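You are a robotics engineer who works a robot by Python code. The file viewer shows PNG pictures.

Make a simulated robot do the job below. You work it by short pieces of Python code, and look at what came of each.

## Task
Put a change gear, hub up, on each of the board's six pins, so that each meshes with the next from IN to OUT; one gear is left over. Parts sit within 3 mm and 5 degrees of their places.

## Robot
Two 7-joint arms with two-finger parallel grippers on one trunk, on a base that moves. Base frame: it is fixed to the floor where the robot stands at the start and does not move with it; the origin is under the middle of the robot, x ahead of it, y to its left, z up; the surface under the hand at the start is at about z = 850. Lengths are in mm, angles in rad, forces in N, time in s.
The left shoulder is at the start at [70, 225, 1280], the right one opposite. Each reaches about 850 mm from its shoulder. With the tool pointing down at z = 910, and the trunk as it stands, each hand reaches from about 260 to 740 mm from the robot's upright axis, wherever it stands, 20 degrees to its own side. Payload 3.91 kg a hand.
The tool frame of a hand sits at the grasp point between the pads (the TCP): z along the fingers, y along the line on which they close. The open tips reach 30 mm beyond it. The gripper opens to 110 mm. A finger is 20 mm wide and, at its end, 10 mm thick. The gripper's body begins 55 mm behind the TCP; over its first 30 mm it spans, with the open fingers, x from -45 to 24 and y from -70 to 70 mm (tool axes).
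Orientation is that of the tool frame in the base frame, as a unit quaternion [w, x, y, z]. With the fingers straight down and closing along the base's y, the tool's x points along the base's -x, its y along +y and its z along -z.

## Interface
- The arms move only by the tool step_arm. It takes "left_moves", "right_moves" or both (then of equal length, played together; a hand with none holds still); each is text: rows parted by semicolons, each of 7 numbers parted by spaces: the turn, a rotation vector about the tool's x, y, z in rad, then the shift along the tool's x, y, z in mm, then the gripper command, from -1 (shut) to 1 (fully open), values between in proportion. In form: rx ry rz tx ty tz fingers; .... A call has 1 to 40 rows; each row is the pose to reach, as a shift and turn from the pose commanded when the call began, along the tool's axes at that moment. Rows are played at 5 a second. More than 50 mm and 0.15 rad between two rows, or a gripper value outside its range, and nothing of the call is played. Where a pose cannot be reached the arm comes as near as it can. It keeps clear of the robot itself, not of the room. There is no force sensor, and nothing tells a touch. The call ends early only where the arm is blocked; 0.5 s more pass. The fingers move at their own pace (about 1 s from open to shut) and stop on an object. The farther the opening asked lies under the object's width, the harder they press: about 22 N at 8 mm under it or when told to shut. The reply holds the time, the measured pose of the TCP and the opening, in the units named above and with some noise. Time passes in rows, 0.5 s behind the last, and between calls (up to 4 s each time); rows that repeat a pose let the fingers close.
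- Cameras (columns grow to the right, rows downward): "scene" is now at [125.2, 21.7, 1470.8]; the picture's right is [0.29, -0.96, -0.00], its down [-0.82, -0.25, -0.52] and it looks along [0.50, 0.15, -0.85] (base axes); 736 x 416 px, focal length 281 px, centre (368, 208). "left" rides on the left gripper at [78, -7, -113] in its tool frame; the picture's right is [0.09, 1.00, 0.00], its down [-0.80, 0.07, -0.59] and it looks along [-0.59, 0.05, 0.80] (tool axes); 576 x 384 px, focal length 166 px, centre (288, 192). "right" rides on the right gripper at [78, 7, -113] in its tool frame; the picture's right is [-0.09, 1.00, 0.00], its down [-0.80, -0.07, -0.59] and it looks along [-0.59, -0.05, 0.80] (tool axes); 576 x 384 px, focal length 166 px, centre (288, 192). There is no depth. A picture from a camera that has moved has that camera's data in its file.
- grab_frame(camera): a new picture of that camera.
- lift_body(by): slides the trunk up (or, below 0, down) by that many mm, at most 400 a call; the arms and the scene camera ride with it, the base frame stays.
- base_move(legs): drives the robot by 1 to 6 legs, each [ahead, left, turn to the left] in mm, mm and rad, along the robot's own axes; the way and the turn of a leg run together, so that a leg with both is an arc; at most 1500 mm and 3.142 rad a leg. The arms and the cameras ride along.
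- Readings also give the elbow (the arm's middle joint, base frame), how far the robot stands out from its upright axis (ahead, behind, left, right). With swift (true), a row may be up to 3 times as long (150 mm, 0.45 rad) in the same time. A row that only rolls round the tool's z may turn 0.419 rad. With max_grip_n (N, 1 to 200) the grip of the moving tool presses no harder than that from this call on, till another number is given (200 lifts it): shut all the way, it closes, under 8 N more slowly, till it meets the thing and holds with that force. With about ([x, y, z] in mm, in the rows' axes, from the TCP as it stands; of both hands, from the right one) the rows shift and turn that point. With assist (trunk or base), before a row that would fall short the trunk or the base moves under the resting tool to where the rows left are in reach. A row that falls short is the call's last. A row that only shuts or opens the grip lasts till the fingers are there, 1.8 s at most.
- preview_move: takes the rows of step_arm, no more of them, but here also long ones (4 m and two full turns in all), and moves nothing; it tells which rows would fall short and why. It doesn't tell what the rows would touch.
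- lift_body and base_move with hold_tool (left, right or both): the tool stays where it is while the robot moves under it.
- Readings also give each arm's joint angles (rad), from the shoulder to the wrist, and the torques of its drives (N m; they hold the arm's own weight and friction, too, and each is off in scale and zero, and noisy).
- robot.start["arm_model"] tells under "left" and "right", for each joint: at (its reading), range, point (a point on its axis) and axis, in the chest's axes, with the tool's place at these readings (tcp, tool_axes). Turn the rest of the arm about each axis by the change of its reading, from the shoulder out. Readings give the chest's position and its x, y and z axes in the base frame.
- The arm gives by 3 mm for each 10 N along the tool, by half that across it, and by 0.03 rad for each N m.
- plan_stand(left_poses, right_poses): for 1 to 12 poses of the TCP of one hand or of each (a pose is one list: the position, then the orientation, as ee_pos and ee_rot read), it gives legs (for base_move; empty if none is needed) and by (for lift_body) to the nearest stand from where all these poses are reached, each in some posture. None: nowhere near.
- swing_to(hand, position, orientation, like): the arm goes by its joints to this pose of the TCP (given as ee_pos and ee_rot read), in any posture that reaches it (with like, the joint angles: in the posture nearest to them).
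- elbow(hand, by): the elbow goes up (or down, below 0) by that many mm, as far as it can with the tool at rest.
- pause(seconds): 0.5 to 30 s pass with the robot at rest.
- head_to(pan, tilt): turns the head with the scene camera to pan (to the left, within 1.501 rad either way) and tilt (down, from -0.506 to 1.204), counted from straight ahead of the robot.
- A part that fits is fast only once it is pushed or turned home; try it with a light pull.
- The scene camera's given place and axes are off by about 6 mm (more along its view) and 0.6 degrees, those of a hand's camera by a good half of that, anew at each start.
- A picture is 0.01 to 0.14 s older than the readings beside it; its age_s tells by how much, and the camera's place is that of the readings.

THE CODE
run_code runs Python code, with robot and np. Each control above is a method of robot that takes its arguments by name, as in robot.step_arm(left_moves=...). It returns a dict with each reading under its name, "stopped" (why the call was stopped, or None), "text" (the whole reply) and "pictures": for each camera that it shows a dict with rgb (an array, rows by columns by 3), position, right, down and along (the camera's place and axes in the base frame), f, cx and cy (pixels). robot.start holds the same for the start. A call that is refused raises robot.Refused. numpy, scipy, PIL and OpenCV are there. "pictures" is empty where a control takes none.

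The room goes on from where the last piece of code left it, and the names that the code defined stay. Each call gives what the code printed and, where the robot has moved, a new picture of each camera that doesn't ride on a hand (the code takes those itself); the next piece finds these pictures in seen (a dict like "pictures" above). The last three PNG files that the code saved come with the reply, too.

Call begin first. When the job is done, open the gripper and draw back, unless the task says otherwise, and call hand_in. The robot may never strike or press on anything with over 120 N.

Request:
begin()

```text
The code runs in /workdir/runs/start0.
time_s: 0.0
left_ee_pos: [528.2, 299.1, 1170.2]
left_ee_rot: [0.0, 0.001, 1.0, 0.0]
left_finger_gap: 110.0
left_joint angles: [2.358, 0.698, -2.286, 1.511, -1.463, 0.578, 2.201]
left_joint torques: [15.04, -6.32, 7.01, -2.74, 0.08, 0.0, 0.0]
left_elbow: [246.5, 410.3, 1439.4]
right_ee_pos: [548.9, -182.8, 1198.6]
right_ee_rot: [-0.001, 0.0, 1.0, 0.0]
right_finger_gap: 110.0
right_joint angles: [2.302, 0.419, -2.166, 1.395, -1.461, 0.684, 2.381]
right_joint torques: [11.36, -1.15, 6.05, -5.02, -0.14, 0.01, 0.07]
right_elbow: [288.8, -332.1, 1457.9]
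trunk travel left (down, up): [-775.0, 165.0]
robot x, y, heading: [-1.4, 0.5, 0.0]
stands out: [600.0, 265.0, 488.0, 412.0]
chest position: [6.9, 1.8, 1279.4]
chest axes: [[1.0, 0.0, -0.0046], [0.0, 1.0, -0.0006], [0.0046, 0.0006, 1.0]]
head pan, tilt: [0.295, 1.018]
at 0 s; pictures: scene
```

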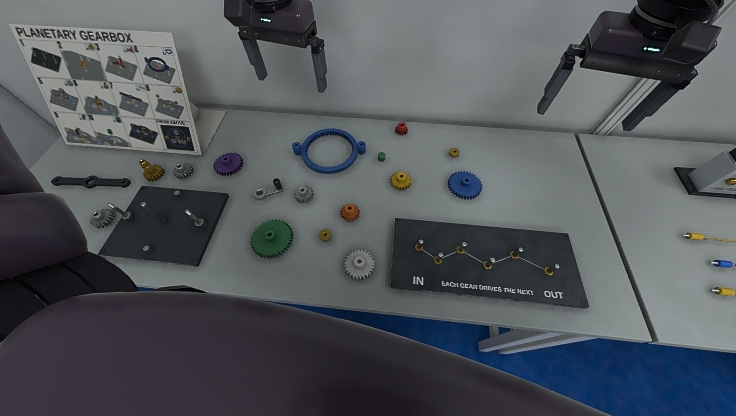

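```python
from PIL import Image
import json
print(robot.start.keys())
print(robot.start['arm_model'])
for c in ['scene','left','right']:
    r=robot.grab_frame(camera=c)
    p=r['pictures'][c]
    print(c,{k:v for k,v in p.items() if k!='rgb'})
    im=Image.fromarray(p['rgb'])
    im.resize((im.width*2,im.height*2),Image.LANCZOS).save(c+'.png')
print(r['text'])
```

```text
dict_keys(['stopped', 'text', 'time_s', 'left_ee_pos', 'left_ee_rot', 'left_finger_gap', 'left_joint angles', 'left_joint torques', 'left_elbow', 'right_ee_pos', 'right_ee_rot', 'right_finger_gap', 'right_joint angles', 'right_joint torques', 'right_elbow', 'trunk travel left (down, up)', 'robot x, y, heading', 'stands out', 'chest position', 'chest axes', 'head pan, tilt', 'pictures', 'arm_model'])
{'left': {'at': [2.35794, 0.69883, -2.28603, 1.51163, -1.46346, 0.57823, 2.20121], 'range': [[-1.15192, 2.96706], [-0.40143, 2.56563], [-2.56563, 2.56563], [0.03491, 2.51327], [-1.46608, 1.46608], [-2.00713, 2.00713], [-3.00197, 3.00197]], 'point': [[64.1, 154.3, 0.6], [64.1, 224.3, 0.6], [112.6, 282.2, 49.7], [241.7, 405.6, 161.8], [490.3, 265.6, 149.2], [515.0, 298.7, 86.6], [515.5, 298.7, 31.6]], 'axis': [[0.0, -1.0, -0.0006], [-0.7116, -0.0004, 0.7026], [-0.5379, -0.6431, -0.5451], [0.2408, 0.5025, -0.8304], [-0.4892, -0.6761, -0.551], [-0.8076, 0.5897, -0.0064], [-0.0084, -0.0006, 1.0]], 'slides': [False, False, False, False, False, False, False], 'tcp': [516.6, 298.8, -103.4], 'tool_axes': [[-1.0, 0.0003, -0.0084], [0.0002, 1.0, 0.0006], [0.0084, 0.0006, -1.0]]}, 'right': {'at': [2.30244, 0.4194, -2.16595, 1.39399, -1.46154, 0.68434, 2.38098], 'range': [[-1.15192, 2.96706], [-0.40143, 2.56563], [-2.56563, 2.56563], [0.03491, 2.51327], [-1.46608, 1.46608], [-2.00713, 2.00713], [-3.00197, 3.00197]], 'point':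 [[64.1, -155.7, 0.4], [64.1, -225.7, 0.4], [125.1, -262.4, 55.5], [279.7, -332.9, 180.5], [500.5, -151.8, 171.0], [535.3, -184.4, 113.2], [535.8, -184.4, 58.2]], 'axis': [[0.0, -1.0, -0.0006], [0.6715, 0.0004, -0.741], [0.6768, -0.4076, 0.613], [-0.3868, 0.5116, 0.7672], [0.5561, -0.5343, 0.6367], [0.6891, 0.7247, 0.0063], [0.0086, 0.0005, -1.0]], 'slides': [False, False, False, False, False, False, False], 'tcp': [537.0, -184.3, -76.8], 'tool_axes': [[-1.0, -0.0003, -0.0086], [-0.0003, 1.0, 0.0005], [0.0086, 0.0005, -1.0]]}}
scene {'position': array([ 125.2,   21.7, 1470.8]), 'right': array([ 2.914e-01, -9.566e-01, -8.000e-04]), 'down': array([-0.8167, -0.2484, -0.5209]), 'along': array([ 0.4981,  0.1524, -0.8536]), 'f': 280.7, 'cx': 368.0, 'cy': 208.0, 'age_s': 0.105}
left {'position': array([ 449.1,  292.6, 1285.2]), 'right': array([-8.780e-02,  9.961e-01,  4.000e-04]), 'down': array([0.8033, 0.0706, 0.5914]), 'along': array([ 0.5892,  0.0522, -0.8064]), 'f': 166.4, 'cx': 288.0, 'cy': 192.0, 'age_s': 0.112}
right {'position': array([ 468.6, -178.1, 1311.9]), 'right': array([ 0.0887,  0.996 , -0.    ]), 'down': array([ 0.8007, -0.0713,  0.5948]), 'along': array([ 0.5924, -0.0527, -0.8039]), 'f': 166.4, 'cx': 288.0, 'cy': 192.0, 'age_s': 0.125}
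taken
at 0 s; pictures: scene.png, left.png, right.png
```

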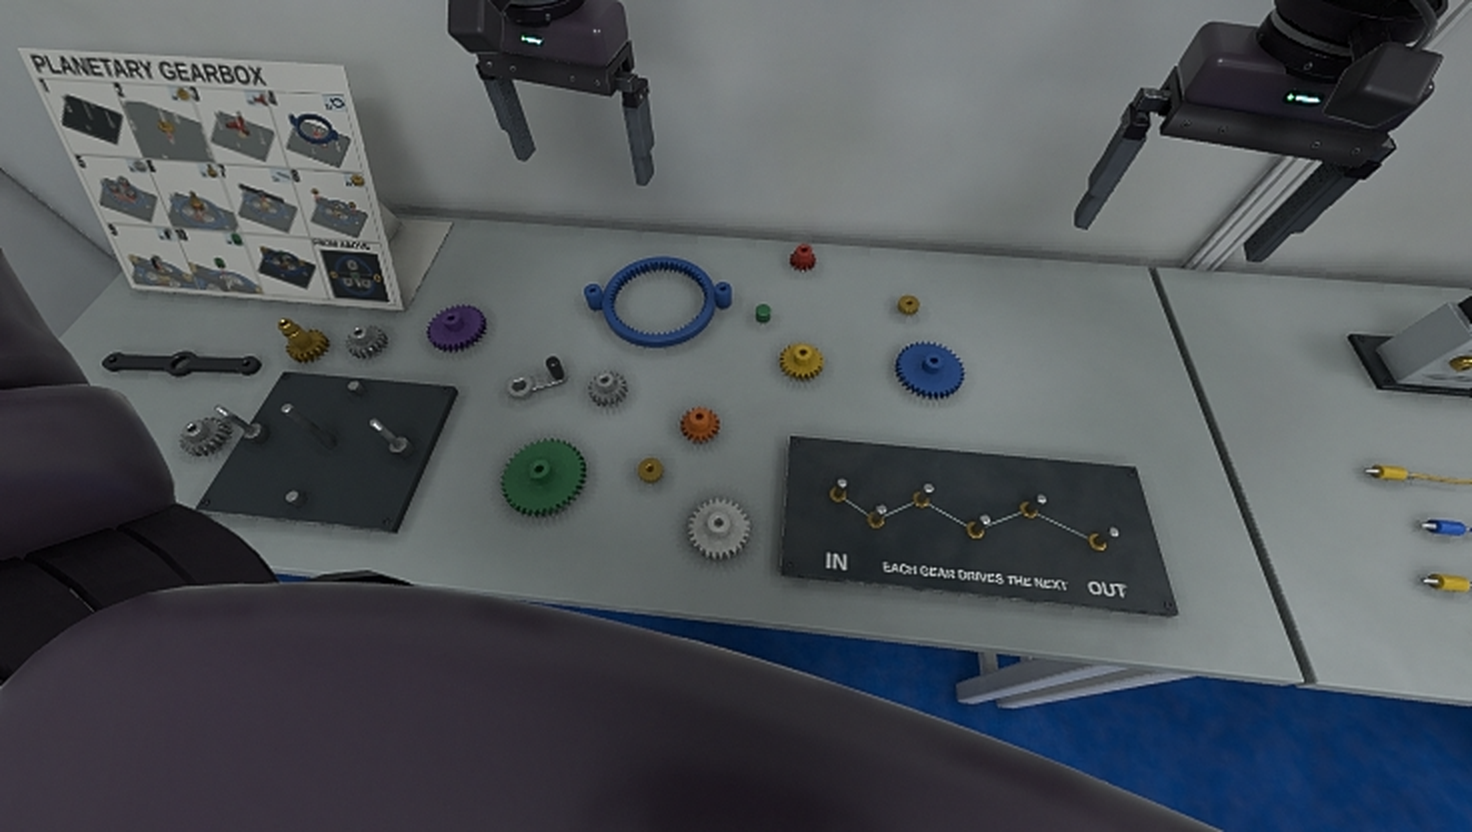

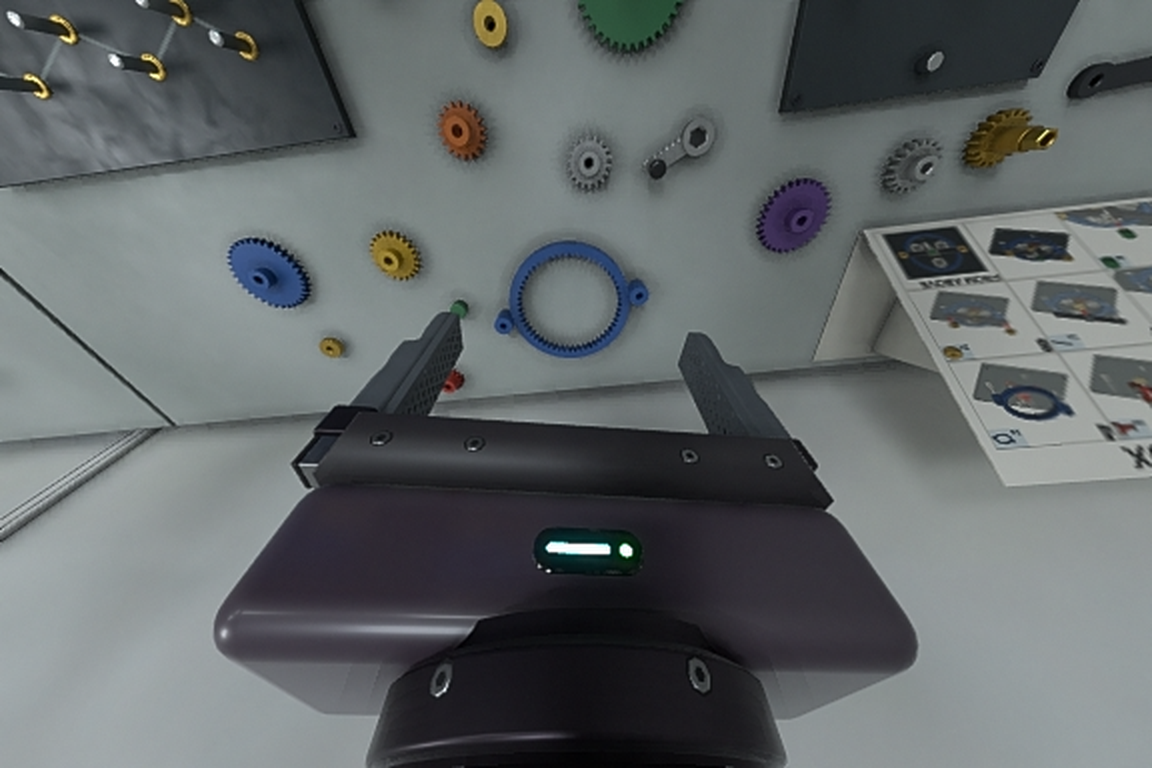

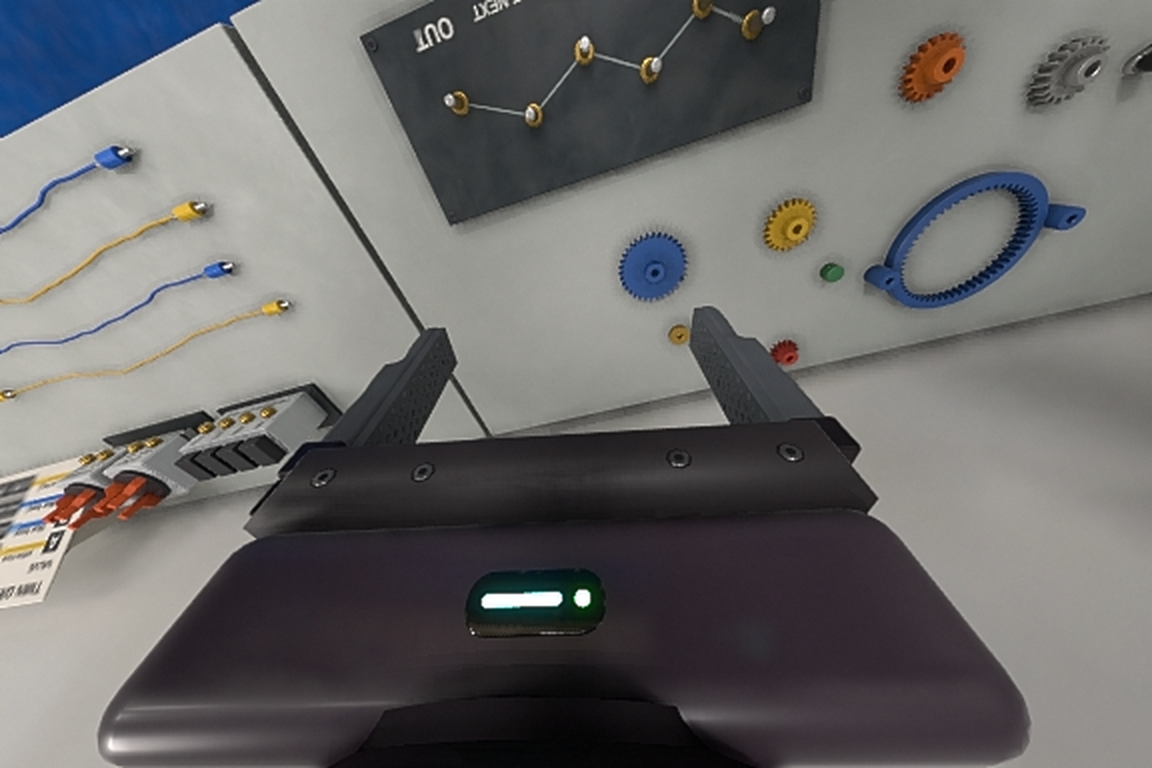

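```python
import cv2
from scipy.spatial.transform import Rotation as R
def ray(p,u,v):
    d=p['along']+p['right']*(u-p['cx'])/p['f']+p['down']*(v-p['cy'])/p['f']
    return d/np.linalg.norm(d)
def bp(p,u,v,z):
    d=ray(p,u,v); t=(z-p['position'][2])/d[2]
    return p['position']+t*d
def proj(p,X):
    X=np.asarray(X,float)-p['position']
    w=X@p['along']
    return np.stack([p['cx']+p['f']*(X@p['right'])/w,p['cy']+p['f']*(X@p['down'])/w],-1)
def tri(obs):
    A=np.zeros((3,3));b=np.zeros(3)
    for p,u,v in obs:
        d=ray(p,u,v);M=np.eye(3)-np.outer(d,d);A+=M;b+=M@p['position']
    X=np.linalg.solve(A,b)
    return X,[np.round(proj(p,X)-[u,v],1) for p,u,v in obs]
def crop(p,box,s,name):
    im=Image.fromarray(p['rgb']).crop(box)
    im.resize((im.width*s,im.height*s),Image.BICUBIC).save(name)
def grab(c):
    r=robot.grab_frame(camera=c); p=r['pictures'][c]; p['r']={k:v for k,v in r.items() if k not in('pictures','text')}
    return p
S0,L0,R0=grab('scene'),grab('left'),grab('right')
for n,(u,v) in dict(red=(401,130),orange=(350,213),yellow=(400.5,181),white=(359.5,264),purple=(228.5,164),blue=(465,185),green=(272,238.5)).items():
    print(n,bp(S0,u,v,858).round(1))
pins=[(419.5,247),(438.5,260),(460.5,249.5),(488,264.5),(515,254.5),(549,271)]
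P=np.array([bp(S0,u,v,862) for u,v in pins]);print(P.round(1),np.linalg.norm(np.diff(P,axis=0),axis=1))
crop(S0,(0,15,220,165),6,'a.png')
crop(S0,(370,200,600,320),6,'b.png')
crop(S0,(200,110,500,290),5,'c.png')
```

```text
red [781.5 115.9 858. ]
orange [455.4 170.4 858. ]
yellow [590.7  71.7 858. ]
white [334.1 106.1 858. ]
purple [507.5 551.3 858. ]
blue [628.1 -97.5 858. ]
green [333.8 326.5 858. ]
[[ 413.2  -16.2  862. ]
 [ 394.3  -64.1  862. ]
 [ 434.8 -108.8  862. ]
 [ 416.2 -172.9  862. ]
 [ 458.9 -230.6  862. ]
 [ 440.4 -304.4  862. ]] [51.49094046 60.37325597 66.77839954 71.75960817 76.10786875]
at 0 s; pictures: a.png, b.png, c.png
```

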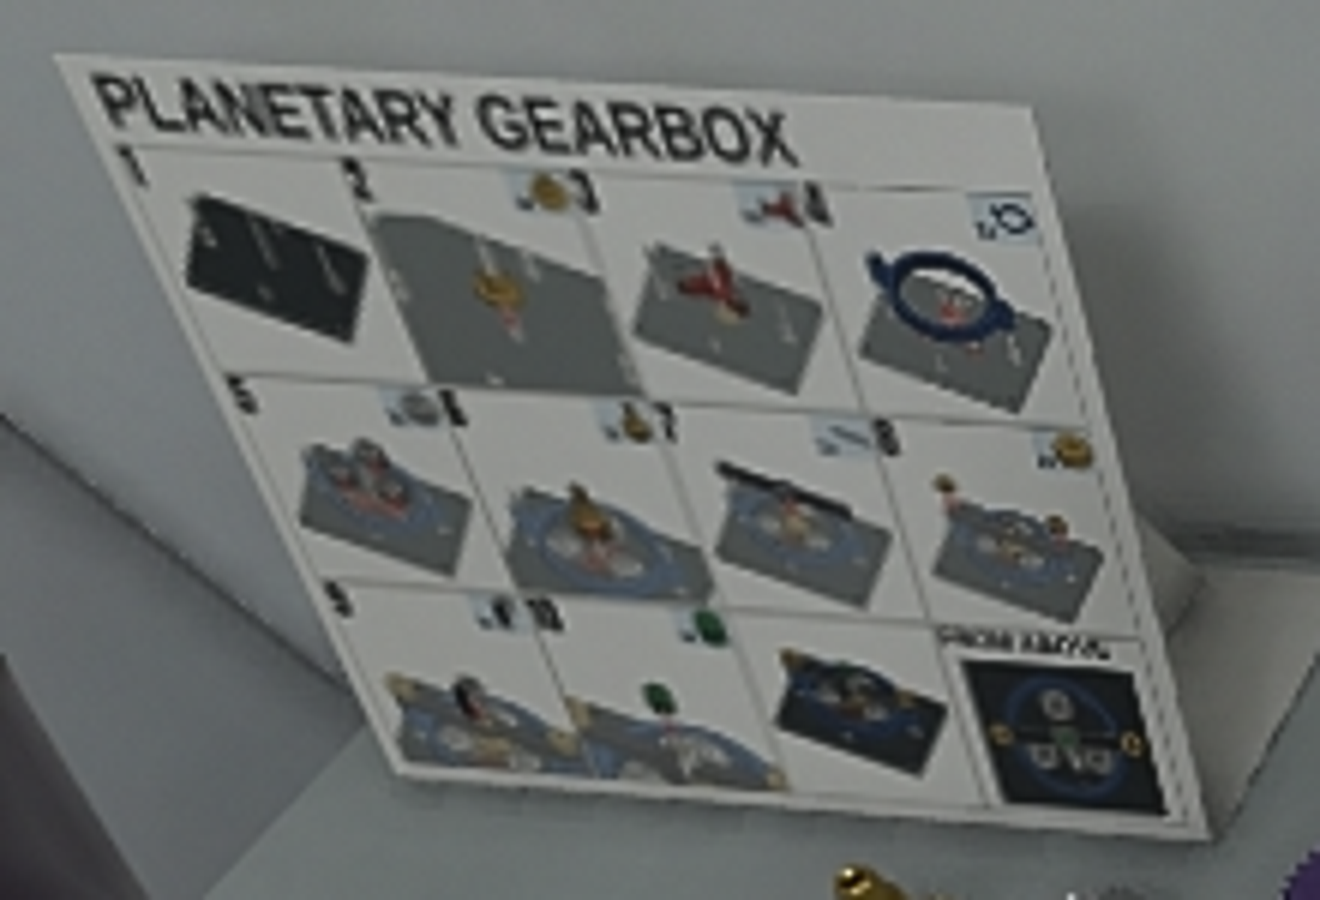

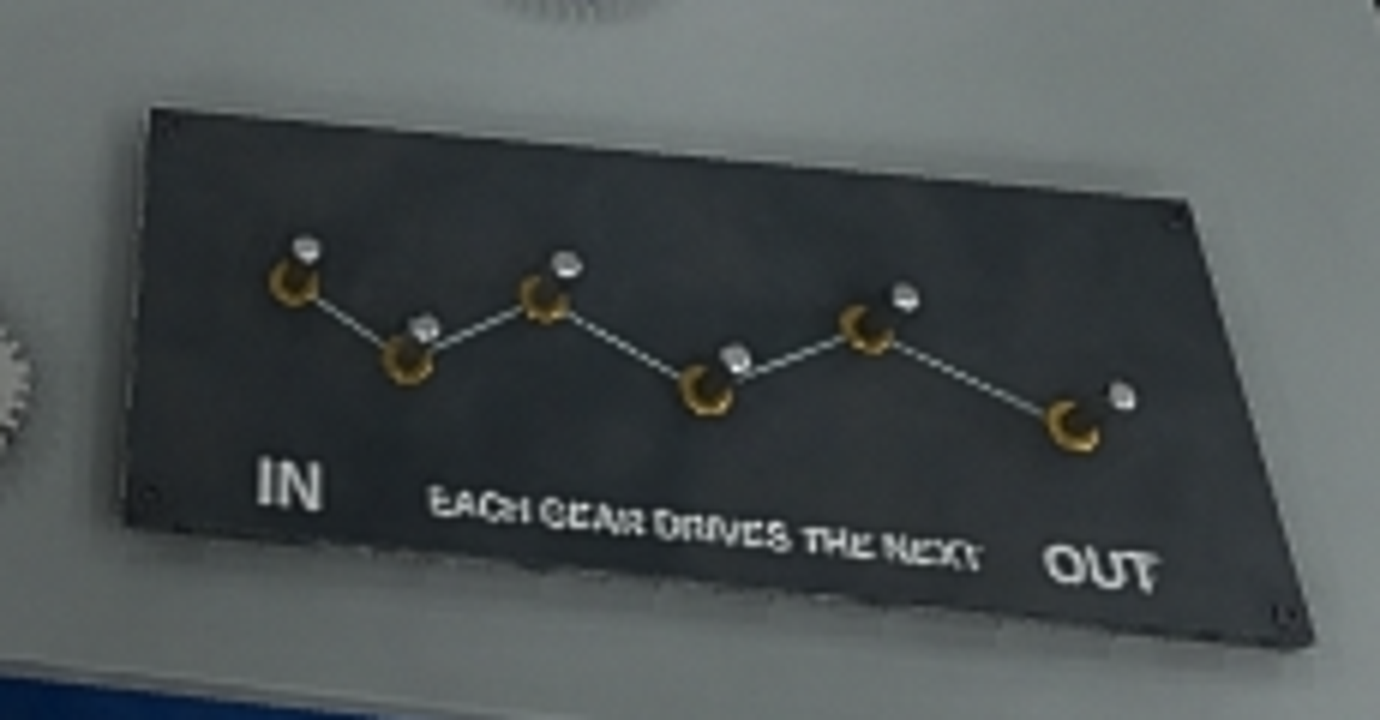

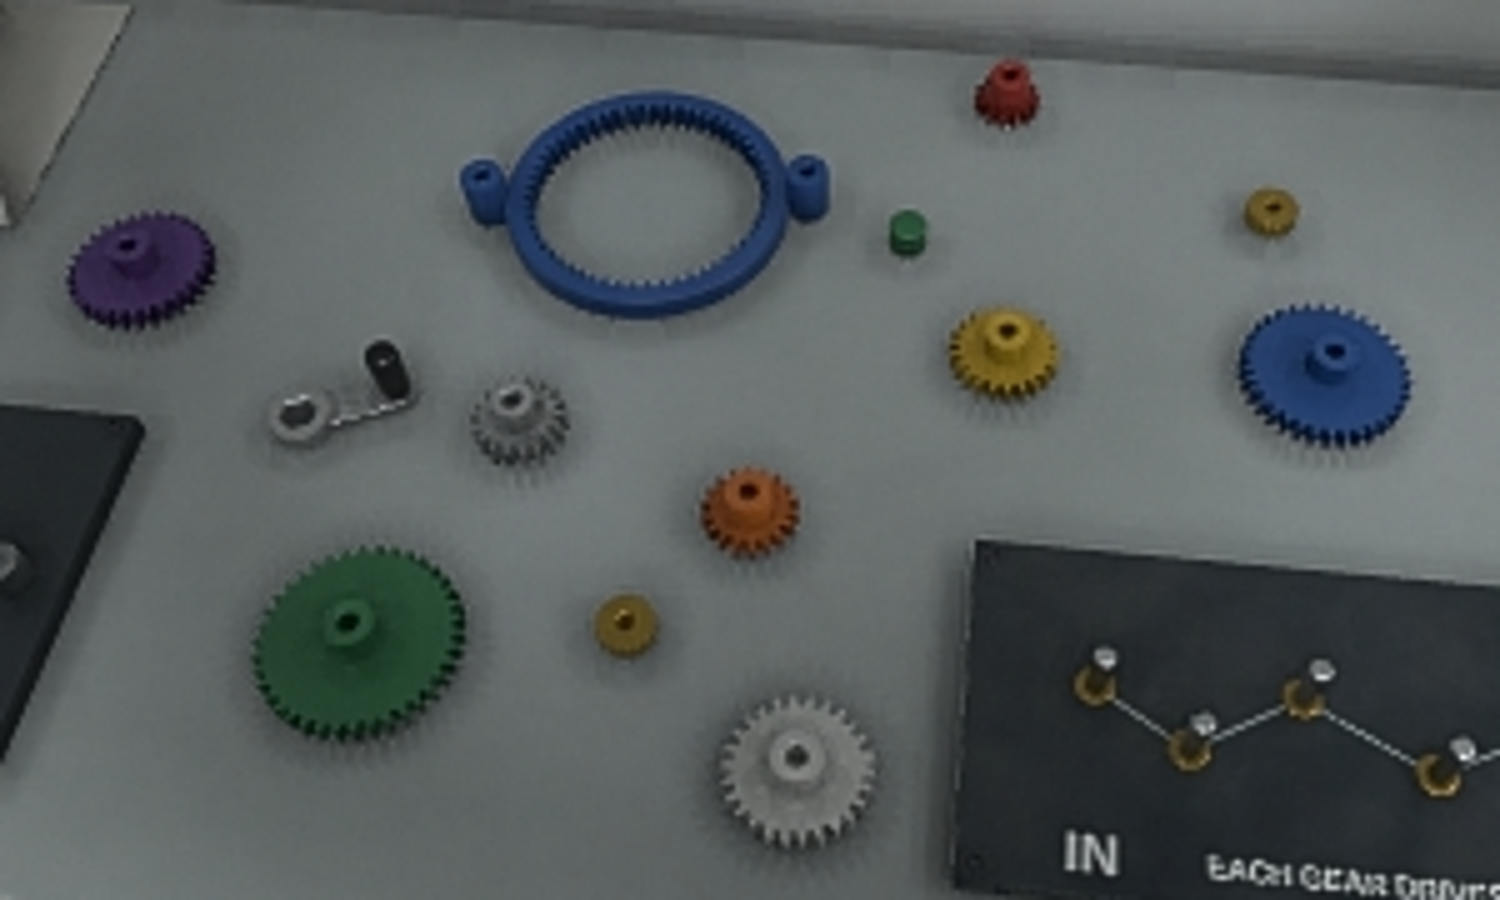

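```python
def q2R(q): return R.from_quat([q[1],q[2],q[3],q[0]])
def R2q(r):
    x,y,z,w=r.as_quat(); return [float(w),float(x),float(y),float(z)]
DOWN=q2R([0,0,1,0])
def ori(yaw=0,pitch=0,roll=0):
    # yaw about base z (deg); pitch about tool y ; roll about tool x
    return R.from_euler('z',yaw,degrees=True)*DOWN*R.from_euler('y',pitch,degrees=True)*R.from_euler('x',roll,degrees=True)
last={}
def upd(r):
    last.update({k:v for k,v in r.items() if k not in('pictures',)}); return r
def read():
    return upd(robot.grab_frame(camera='left'))
def pose(h,r=None):
    r=r or last
    return np.array(r[h+'_ee_pos'],float),q2R(r[h+'_ee_rot'])
grip={'left':1.0,'right':1.0}
def mkrows(h,pos,rot,g=None,step=40,astep=0.12,hold=0):
    p0,r0=pose(h)
    g=grip[h] if g is None else g
    dp=r0.inv().apply(np.asarray(pos,float)-p0); dr=(r0.inv()*rot).as_rotvec()
    n=int(max(1,np.ceil(np.linalg.norm(dp)/step),np.ceil(np.linalg.norm(dr)/astep)))
    rows=[list(dr*i/n)+list(dp*i/n)+[g] for i in range(1,n+1)]
    rows+= [rows[-1]]*hold
    return rows
def fmt(rows): return '; '.join(' '.join('%.5f'%x for x in r) for r in rows)
def goto(h,pos,rot,g=None,step=40,astep=0.12,hold=1,quiet=False,**kw):
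    rows=mkrows(h,pos,rot,g,step,astep,hold)
    assert len(rows)<=40,len(rows)
    r=upd(robot.step_arm(**{h+'_moves':fmt(rows)},**kw))
    grip[h]=rows[-1][-1]
    p,rr=pose(h)
    if not quiet or r['stopped']: print(h,'at',p,'err',(p-pos).round(1),np.degrees((rr*rot.inv()).as_rotvec()).round(2),'gap',r[h+'_finger_gap'],'stop',r['stopped'],'t',r['time_s'])
    return r
def prev(h,pos,rot):
    return robot.preview_move(**{h+'_moves':fmt(mkrows(h,pos,rot))})['text']
a=[]
for i in range(8):
    r=read(); a.append(list(r['left_ee_pos'])+list(r['left_ee_rot'])+list(r['robot x, y, heading'])+[r['time_s']])
print(np.array(a))
for pos in [(455,170,950),(334,106,950),(334,326,950),(507,551,950),(590,72,950),(628,-97,950),(781,116,950),(413,-16,950),(440,-304,950)]:
    print(pos,'L',prev('left',pos,DOWN))
    if pos[1]<200: print(pos,'R',prev('right',pos,DOWN))
```

```text
Traceback (most recent call last):
  File "code3", line 39, in <module>
    r=read(); a.append(list(r['left_ee_pos'])+list(r['left_ee_rot'])+list(r['robot x, y, heading'])+[r['time_s']])
                            ~^^^^^^^^^^^^^^^
KeyError: 'left_ee_pos'
at 0 s; pictures: none, as the robot has not moved
```

```python
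print(r.keys())
def read():
    return upd(robot.pause(seconds=0.5))
def grab(c):
    r=robot.grab_frame(camera=c); p=dict(r['pictures'][c]); p['r']=dict(last)
    return p
a=[]
for i in range(6):
    r=read(); a.append(list(r['left_ee_pos'])+list(r['left_ee_rot'])+list(r['robot x, y, heading'])+[r['time_s']]+list(grab('left')['position']))
np.set_printoptions(suppress=True,linewidth=200)
print(np.array(a))
for pos in [(455,170,950),(334,106,950),(334,326,950),(507,551,950),(590,72,950),(628,-97,950),(781,116,950),(413,-16,950),(440,-304,950)]:
    print(pos,'L',prev('left',pos,DOWN))
    if pos[1]<200: print(pos,'R',prev('right',pos,DOWN))
```

```text
dict_keys(['stopped', 'text', 'taken', 'pictures'])
[[ 527.8    299.3   1170.5     -0.001    0.001    1.      -0.001   -1.4      0.5      0.       0.5    448.9    292.8   1285.5  ]
 [ 527.8    299.3   1170.5     -0.001    0.001    1.      -0.001   -1.4      0.5      0.       1.     448.9    292.8   1285.5  ]
 [ 527.8    299.2   1170.4     -0.001    0.001    1.      -0.001   -1.4      0.5      0.       1.5    448.9    292.8   1285.5  ]
 [ 527.8    299.2   1170.4     -0.001    0.001    1.      -0.001   -1.4      0.5      0.       2.     448.9    292.8   1285.5  ]
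 [ 527.8    299.2   1170.4     -0.001    0.001    1.      -0.001   -1.4      0.5      0.       2.5    448.9    292.8   1285.5  ]
 [ 527.8    299.2   1170.4     -0.001    0.001    1.      -0.001   -1.4      0.5      0.       3.1    448.9    292.8   1285.5  ]]
(455, 170, 950) L every row is in reach
(455, 170, 950) R right hand would fall short: row 12 (row 12: the arm would meet the robot's body; short by 18.0 mm and 0.0 rad; no clear posture reaches the last pose from here; it does with the base 0.0 mm ahead and 100.0 to the left; it does with the tool turned by [0.192, 0.192, 0.0] rad about the base axes; with assist the robot looks for a place from which the rows are in reach)
(334, 106, 950) L left hand would fall short: row 9 (row 9: joint 5, 7 at its end (1 is at the shoulder); short by 39.0 mm and 0.0 rad; another posture of the arm reaches the last pose; with assist the robot looks for a place from which the rows are in reach)
(334, 106, 950) R right hand would fall short: row 7, 8, 9, 10, 11 (row 7: joint 5, 7 at its end (1 is at the shoulder); short by 40.0 mm and 0.0 rad; another posture of the arm reaches the last pose; with assist the robot looks for a place from which the rows are in reach)
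(334, 326, 950) L every row is in reach
(507, 551, 950) L every row is in reach
(590, 72, 950) L every row is in reach
(590, 72, 950) R right hand would fall short: row 9 (row 9: the arm would meet the robot's body; short by 10.0 mm and 0.0 rad; no clear posture reaches the last pose from here; it does with the base 100.0 mm ahead and 0.0 to the left; it does with the tool turned by [0.262, 0.0, 0.0] rad about the base axes; with assist the robot looks for a place from which the rows are in reach)
(628, -97, 950) L left hand would fall short: row 11, 12 (row 11: the arm would meet the robot's body; short by 38.0 mm and 0.0 rad; no clear posture reaches the last pose from here; it does with the base 0.0 mm ahead and -100.0 to the left; it does with the tool turned by [-0.192, -0.192, 0.0] rad about the base axes; with assist the robot looks for a place from which the rows are in reach)
(628, -97, 950) R every row is in reach
(781, 116, 950) L left hand would fall short: row 7, 8, 9, 10 (row 7: joint 3 at its end (1 is at the shoulder); short by 38.0 mm and 0.0 rad; no clear posture reaches the last pose from here; it does with the base 200.0 mm ahead and 0.0 to the left; with assist the robot looks for a place from which the rows are in reach)
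(781, 116, 950) R right hand would fall short: row 6, 7, 8, 9, 10, 11, 12 (row 6: joint 3 at its end (1 is at the shoulder); short by 24.0 mm and 0.0 rad; no clear posture reaches the last pose from here; it does with the base 141.0 mm ahead and 141.0 to the left and the trunk moved by -150.0; with assist the robot looks for a place from which the rows are in reach)
(413, -16, 950) L every row is in reach
(413, -16, 950) R every row is in reach
(440, -304, 950) L left hand would fall short: row 13, 14, 15, 16, 17 (row 13: the arm would meet the other arm; short by 36.0 mm and 0.0 rad; no clear posture reaches the last pose from here; it does with the base 0.0 mm ahead and -200.0 to the left; with assist the robot looks for a place from which the rows are in reach)
(440, -304, 950) R every row is in reach
at 3 s; pictures: scene
```

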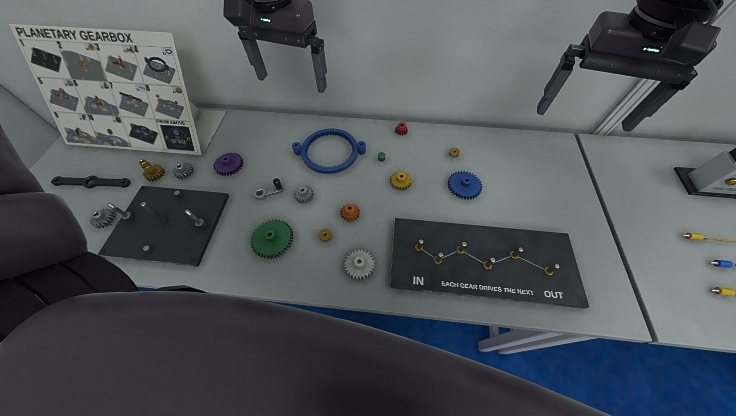

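```python
RV=[]
for i,y in enumerate([-270,-160,-50]):
    goto('right',(450,y,980),DOWN)
    p=grab('right'); RV.append(p); crop(p,(0,0,576,260),3,'abc'[i]+'.png')
print(last['right_joint angles'],last['right_elbow'],last['chest position'])
```

```text
right at [ 448.4 -270.2  978.8] err [-1.6 -0.2 -1.2] [0.   0.11 0.  ] gap 110.0 stop None t 5.4
right at [ 449.4 -159.1  982.8] err [-0.6  0.9  2.8] [ 0.   -0.23  0.  ] gap 110.0 stop None t 6.6
right at [449.2 -51.5 978.5] err [-0.8 -1.5 -1.5] [ 0.23 -0.11  0.  ] gap 110.0 stop None t 7.8
[1.817, 0.339, -1.986, 1.763, -1.197, 0.162, 2.978] [350.5, -307.5, 1340.3] [5.6, 0.4, 1279.3]
at 8 s; pictures: scene, a.png, b.png, c.png
```

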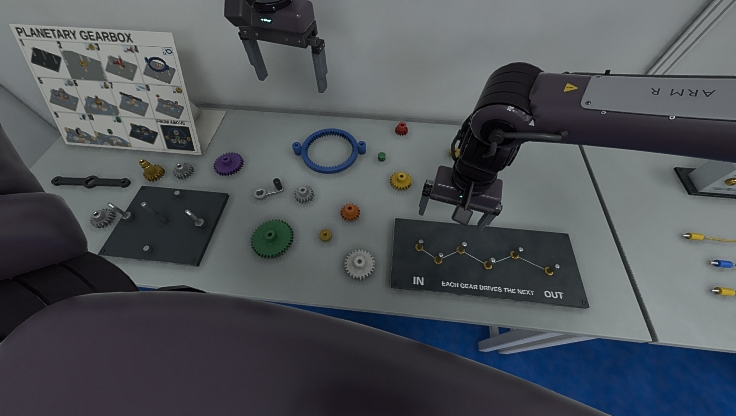

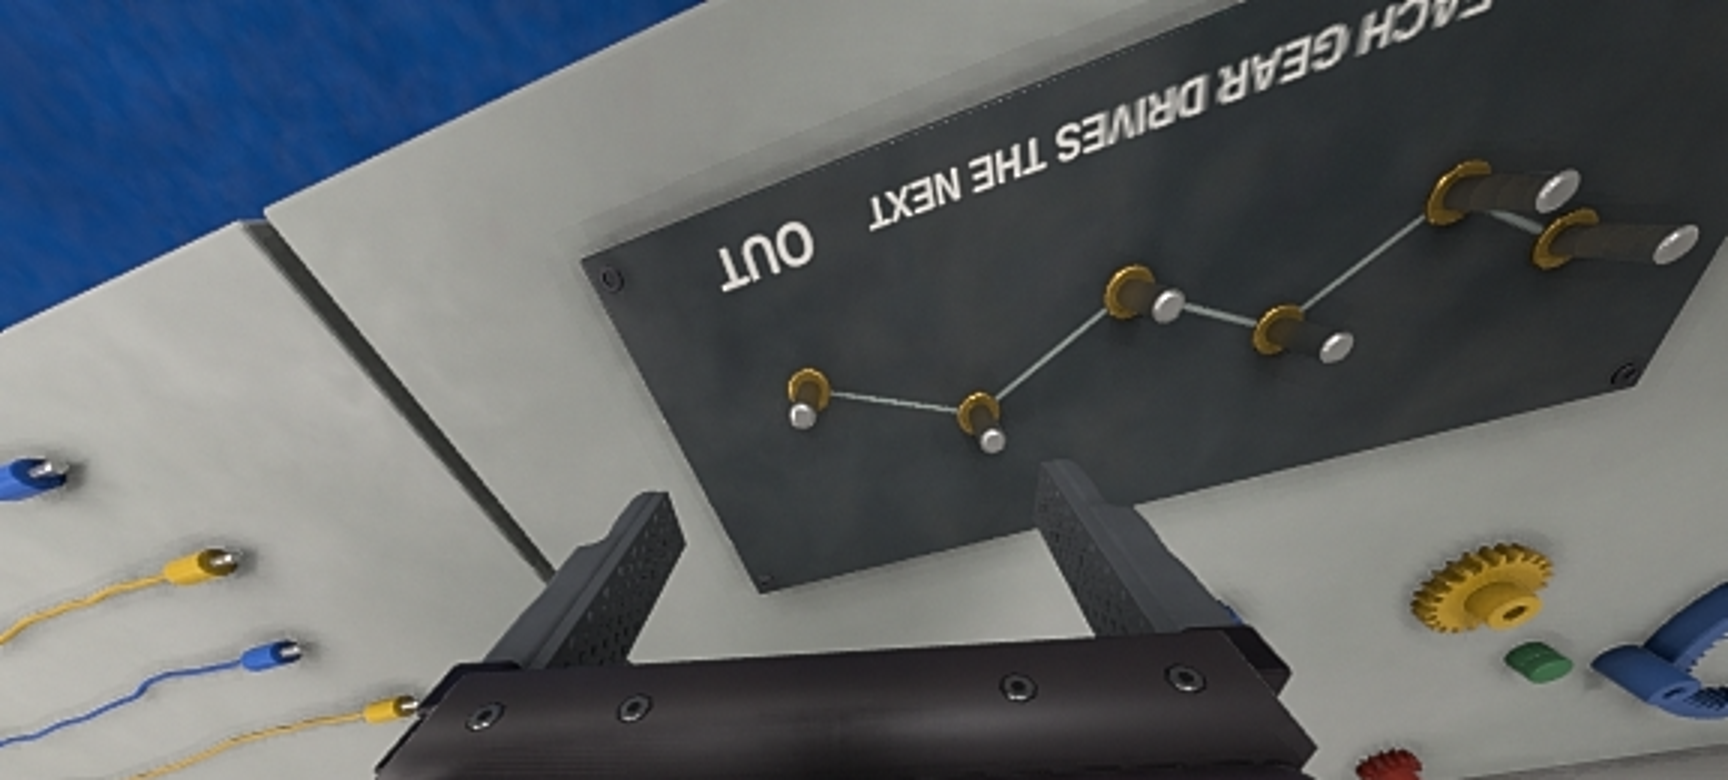

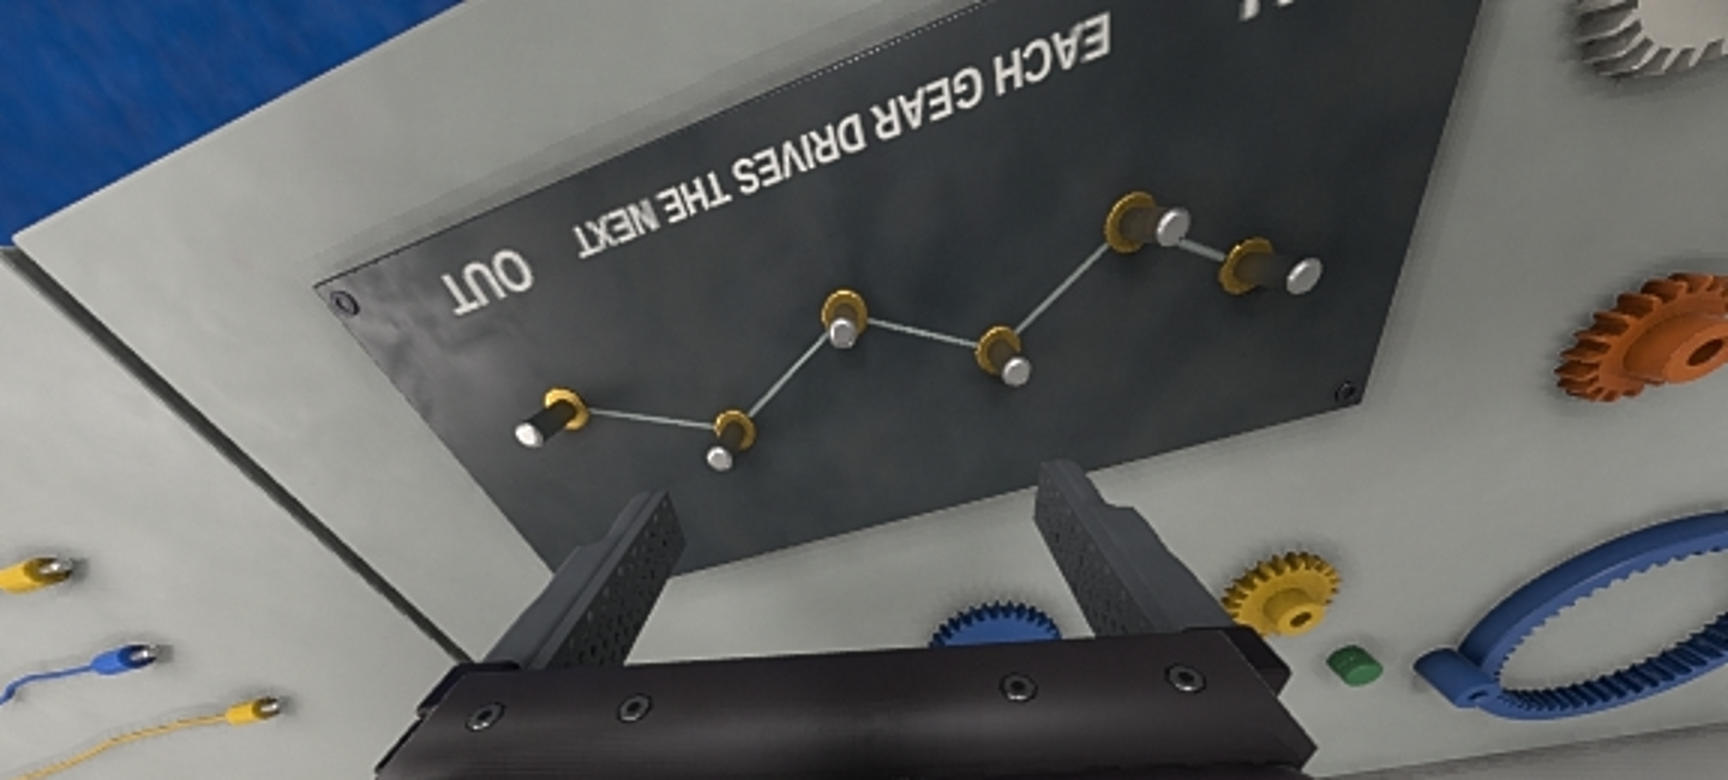

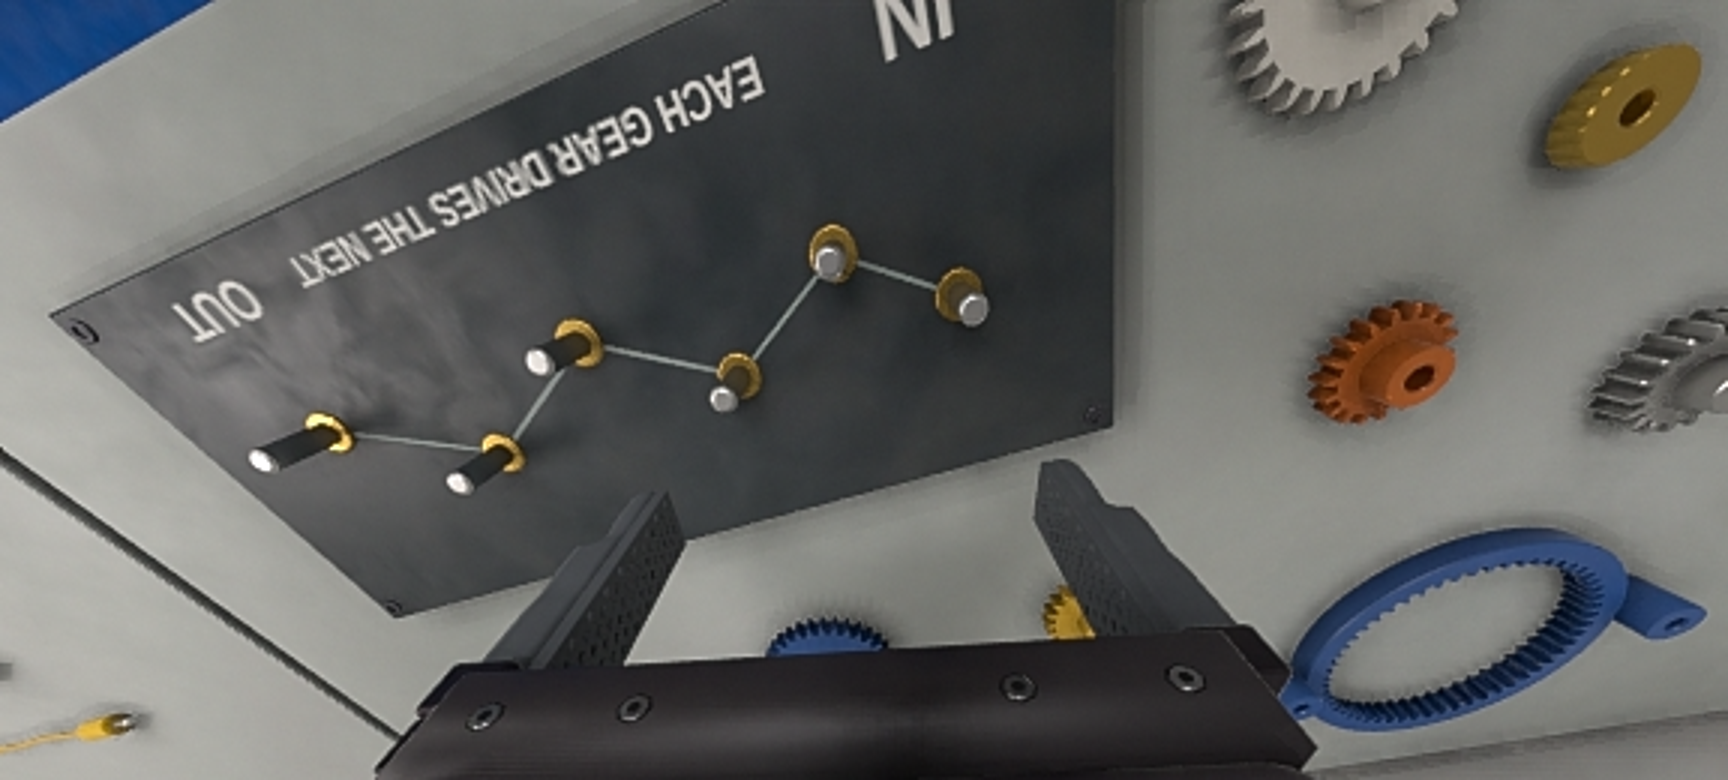

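```python
tops=[[(1676,243),(1557,190),(1335,346),(1167,305),(991,439),(802,415)],
      [(1303,274),(1172,226),(1015,371),(843,332),(719,457),(529,433)],
      [(972,308),(829,262),(723,398),(539,360),(460,482),(263,460)]]
def blob(p,u,v,rad=8,frac=0.5):
    img=p['rgb'].astype(float).min(2)
    s=6
    x0,y0=int(round(u))-rad-2,int(round(v))-rad-2
    sub=img[y0:y0+2*rad+5,x0:x0+2*rad+5]
    big=cv2.resize(sub,None,fx=s,fy=s,interpolation=cv2.INTER_CUBIC)
    cu,cv_=int((u-x0)*s),int((v-y0)*s)
    hi=np.median(big[cv_-s:cv_+s,cu-s:cu+s]); lo=np.percentile(big,25)
    m=(big>lo+frac*(hi-lo)).astype(np.uint8)
    m=cv2.morphologyEx(m,cv2.MORPH_OPEN,cv2.getStructuringElement(cv2.MORPH_ELLIPSE,(3*s+1,3*s+1)))
    n,lab,st,ce=cv2.connectedComponentsWithStats(m)
    k=lab[cv_,cu]
    if k==0: return None
    return x0+(ce[k][0]+.5)/s,y0+(ce[k][1]+.5)/s,st[k][4]/s/s
PT=[]
for j in range(6):
    obs=[]
    for i in range(3):
        u,v=np.array(tops[i][j])/3
        b=blob(RV[i],u,v,rad=10); obs.append((RV[i],b[0],b[1]))
    X,res=tri(obs); PT.append(X); print(j,X.round(1),res)
PT=np.array(PT);print(np.linalg.norm(np.diff(PT[:,:2],axis=0),axis=1))
base=[[(1566,238),(1459,192),(1279,330),(1129,291),(979,412),(808,388)],
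      [(1247,266),(1133,222),(998,349),(844,312),(734,430),(566,409)],
      [(959,293),(833,254),(738,375),(578,343),(502,453),(329,433)]]
for j in range(6):
    X,res=tri([(RV[i],base[i][j][0]/3,base[i][j][1]/3) for i in range(3)]);print(X.round(1),res)
print(read()['right_ee_pos'])
```

```text
0 [401.7 -10.8 903.9] [array([-0.3,  1. ]), array([-0. , -1.1]), array([0.1, 0.2])]
1 [384.4 -57.5 904. ] [array([-0.3,  1.2]), array([-0.1, -1.2]), array([0.2, 0.2])]
2 [ 423.6 -102.2  904. ] [array([0.1, 0.8]), array([-0.3, -1.1]), array([0.2, 0.4])]
3 [ 405.2 -164.1  904.3] [array([0.1, 0.8]), array([-0.5, -1.3]), array([0.4, 0.6])]
4 [ 447.3 -219.   904. ] [array([0.2, 0.8]), array([-0.6, -1. ]), array([0.4, 0.3])]
5 [ 431.  -291.2  904.5] [array([0.1, 0.7]), array([-0.5, -0.9]), array([0.3, 0.3])]
[49.8544789  59.46773483 64.56462383 69.15094662 74.03416007]
[401.1 -10.9 873.2] [array([-0.1,  0.8]), array([-0. , -1.4]), array([0.1, 0.7])]
[383.8 -57.4 873.4] [array([0.2, 0.9]), array([-0.5, -1.1]), array([0.3, 0.3])]
[ 422.9 -102.4  873.9] [array([0.1, 0.3]), array([-0.2, -0.7]), array([0.2, 0.5])]
[ 404.5 -164.1  872.9] [array([0. , 0.6]), array([-0.2, -0.4]), array([ 0.1, -0.2])]
[ 446.8 -218.9  873. ] [array([0. , 1.1]), array([-0.2, -1. ]), array([0., 0.])]
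[ 431.  -291.7  872.2] [array([0.3, 1.5]), array([-0.8, -1.3]), array([ 0.2, -0.1])]
[449.4, -50.4, 979.3]
at 8 s; pictures: scene
```

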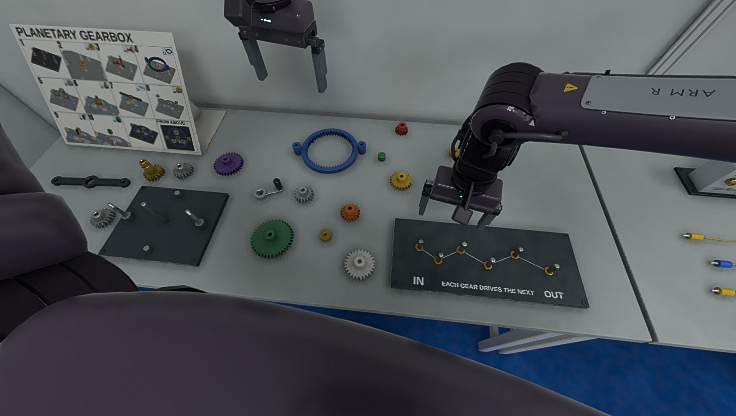

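```python
for uv in [(190,290),(400,311),(650,342),(736,349),(226,111),(575,133)]:
    print(uv,bp(S0,*uv,862).round(0))
def look(h,pos,rot,wait=0.8,**kw):
    goto(h,pos,rot,**kw); upd(robot.pause(seconds=wait)); p=grab(h); print('  settled',pose(h)[0]); return p
goto('right',(450,-250,1000),DOWN)
LV=[]
for i,pos in enumerate([(400,320,960),(420,200,960),(480,130,960)]):
    print(prev('left',pos,ori(0)))
    p=look('left',pos,ori(0)); LV.append(p); crop(p,(0,0,576,260),3,'abc'[i]+'.png')
    print(last['left_joint angles'])
```

```text
(190, 290) [170. 437. 862.]
(400, 311) [260.  -6. 862.]
(650, 342) [ 347. -490.  862.]
(736, 349) [ 381. -647.  862.]
(226, 111) [698. 675. 862.]
(575, 133) [ 918. -393.  862.]
right at [ 450.9 -251.1  999.6] err [ 0.9 -1.1 -0.4] [ 0.11 -0.11  0.  ] gap 110.0 stop None t 10.0
every row is in reach
left at [398.5 318.3 958.6] err [-1.5 -1.7 -1.4] [-0.11  0.11 -0.11] gap 110.0 stop None t 12.3
  settled [399.6 318.9 960.6]
[2.018, 1.175, -2.29, 2.039, -1.223, 0.014, 2.377]
every row is in reach
left at [418.3 200.6 959.8] err [-1.7  0.6 -0.2] [ 0.    0.11 -0.11] gap 110.0 stop None t 14.6
  settled [418.6 200.3 959.6]
[1.888, 0.803, -2.145, 2.018, -1.169, 0.052, 2.733]
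every row is in reach
left at [481.9 129.5 961.7] err [ 1.9 -0.5  1.7] [ 0.   -0.34  0.57] gap 110.0 stop None t 17.2
  settled [482.  129.5 961.7]
[1.827, 0.511, -2.075, 1.737, -1.164, 0.15, 2.78]
at 18 s; pictures: scene, a.png, b.png, c.png
```

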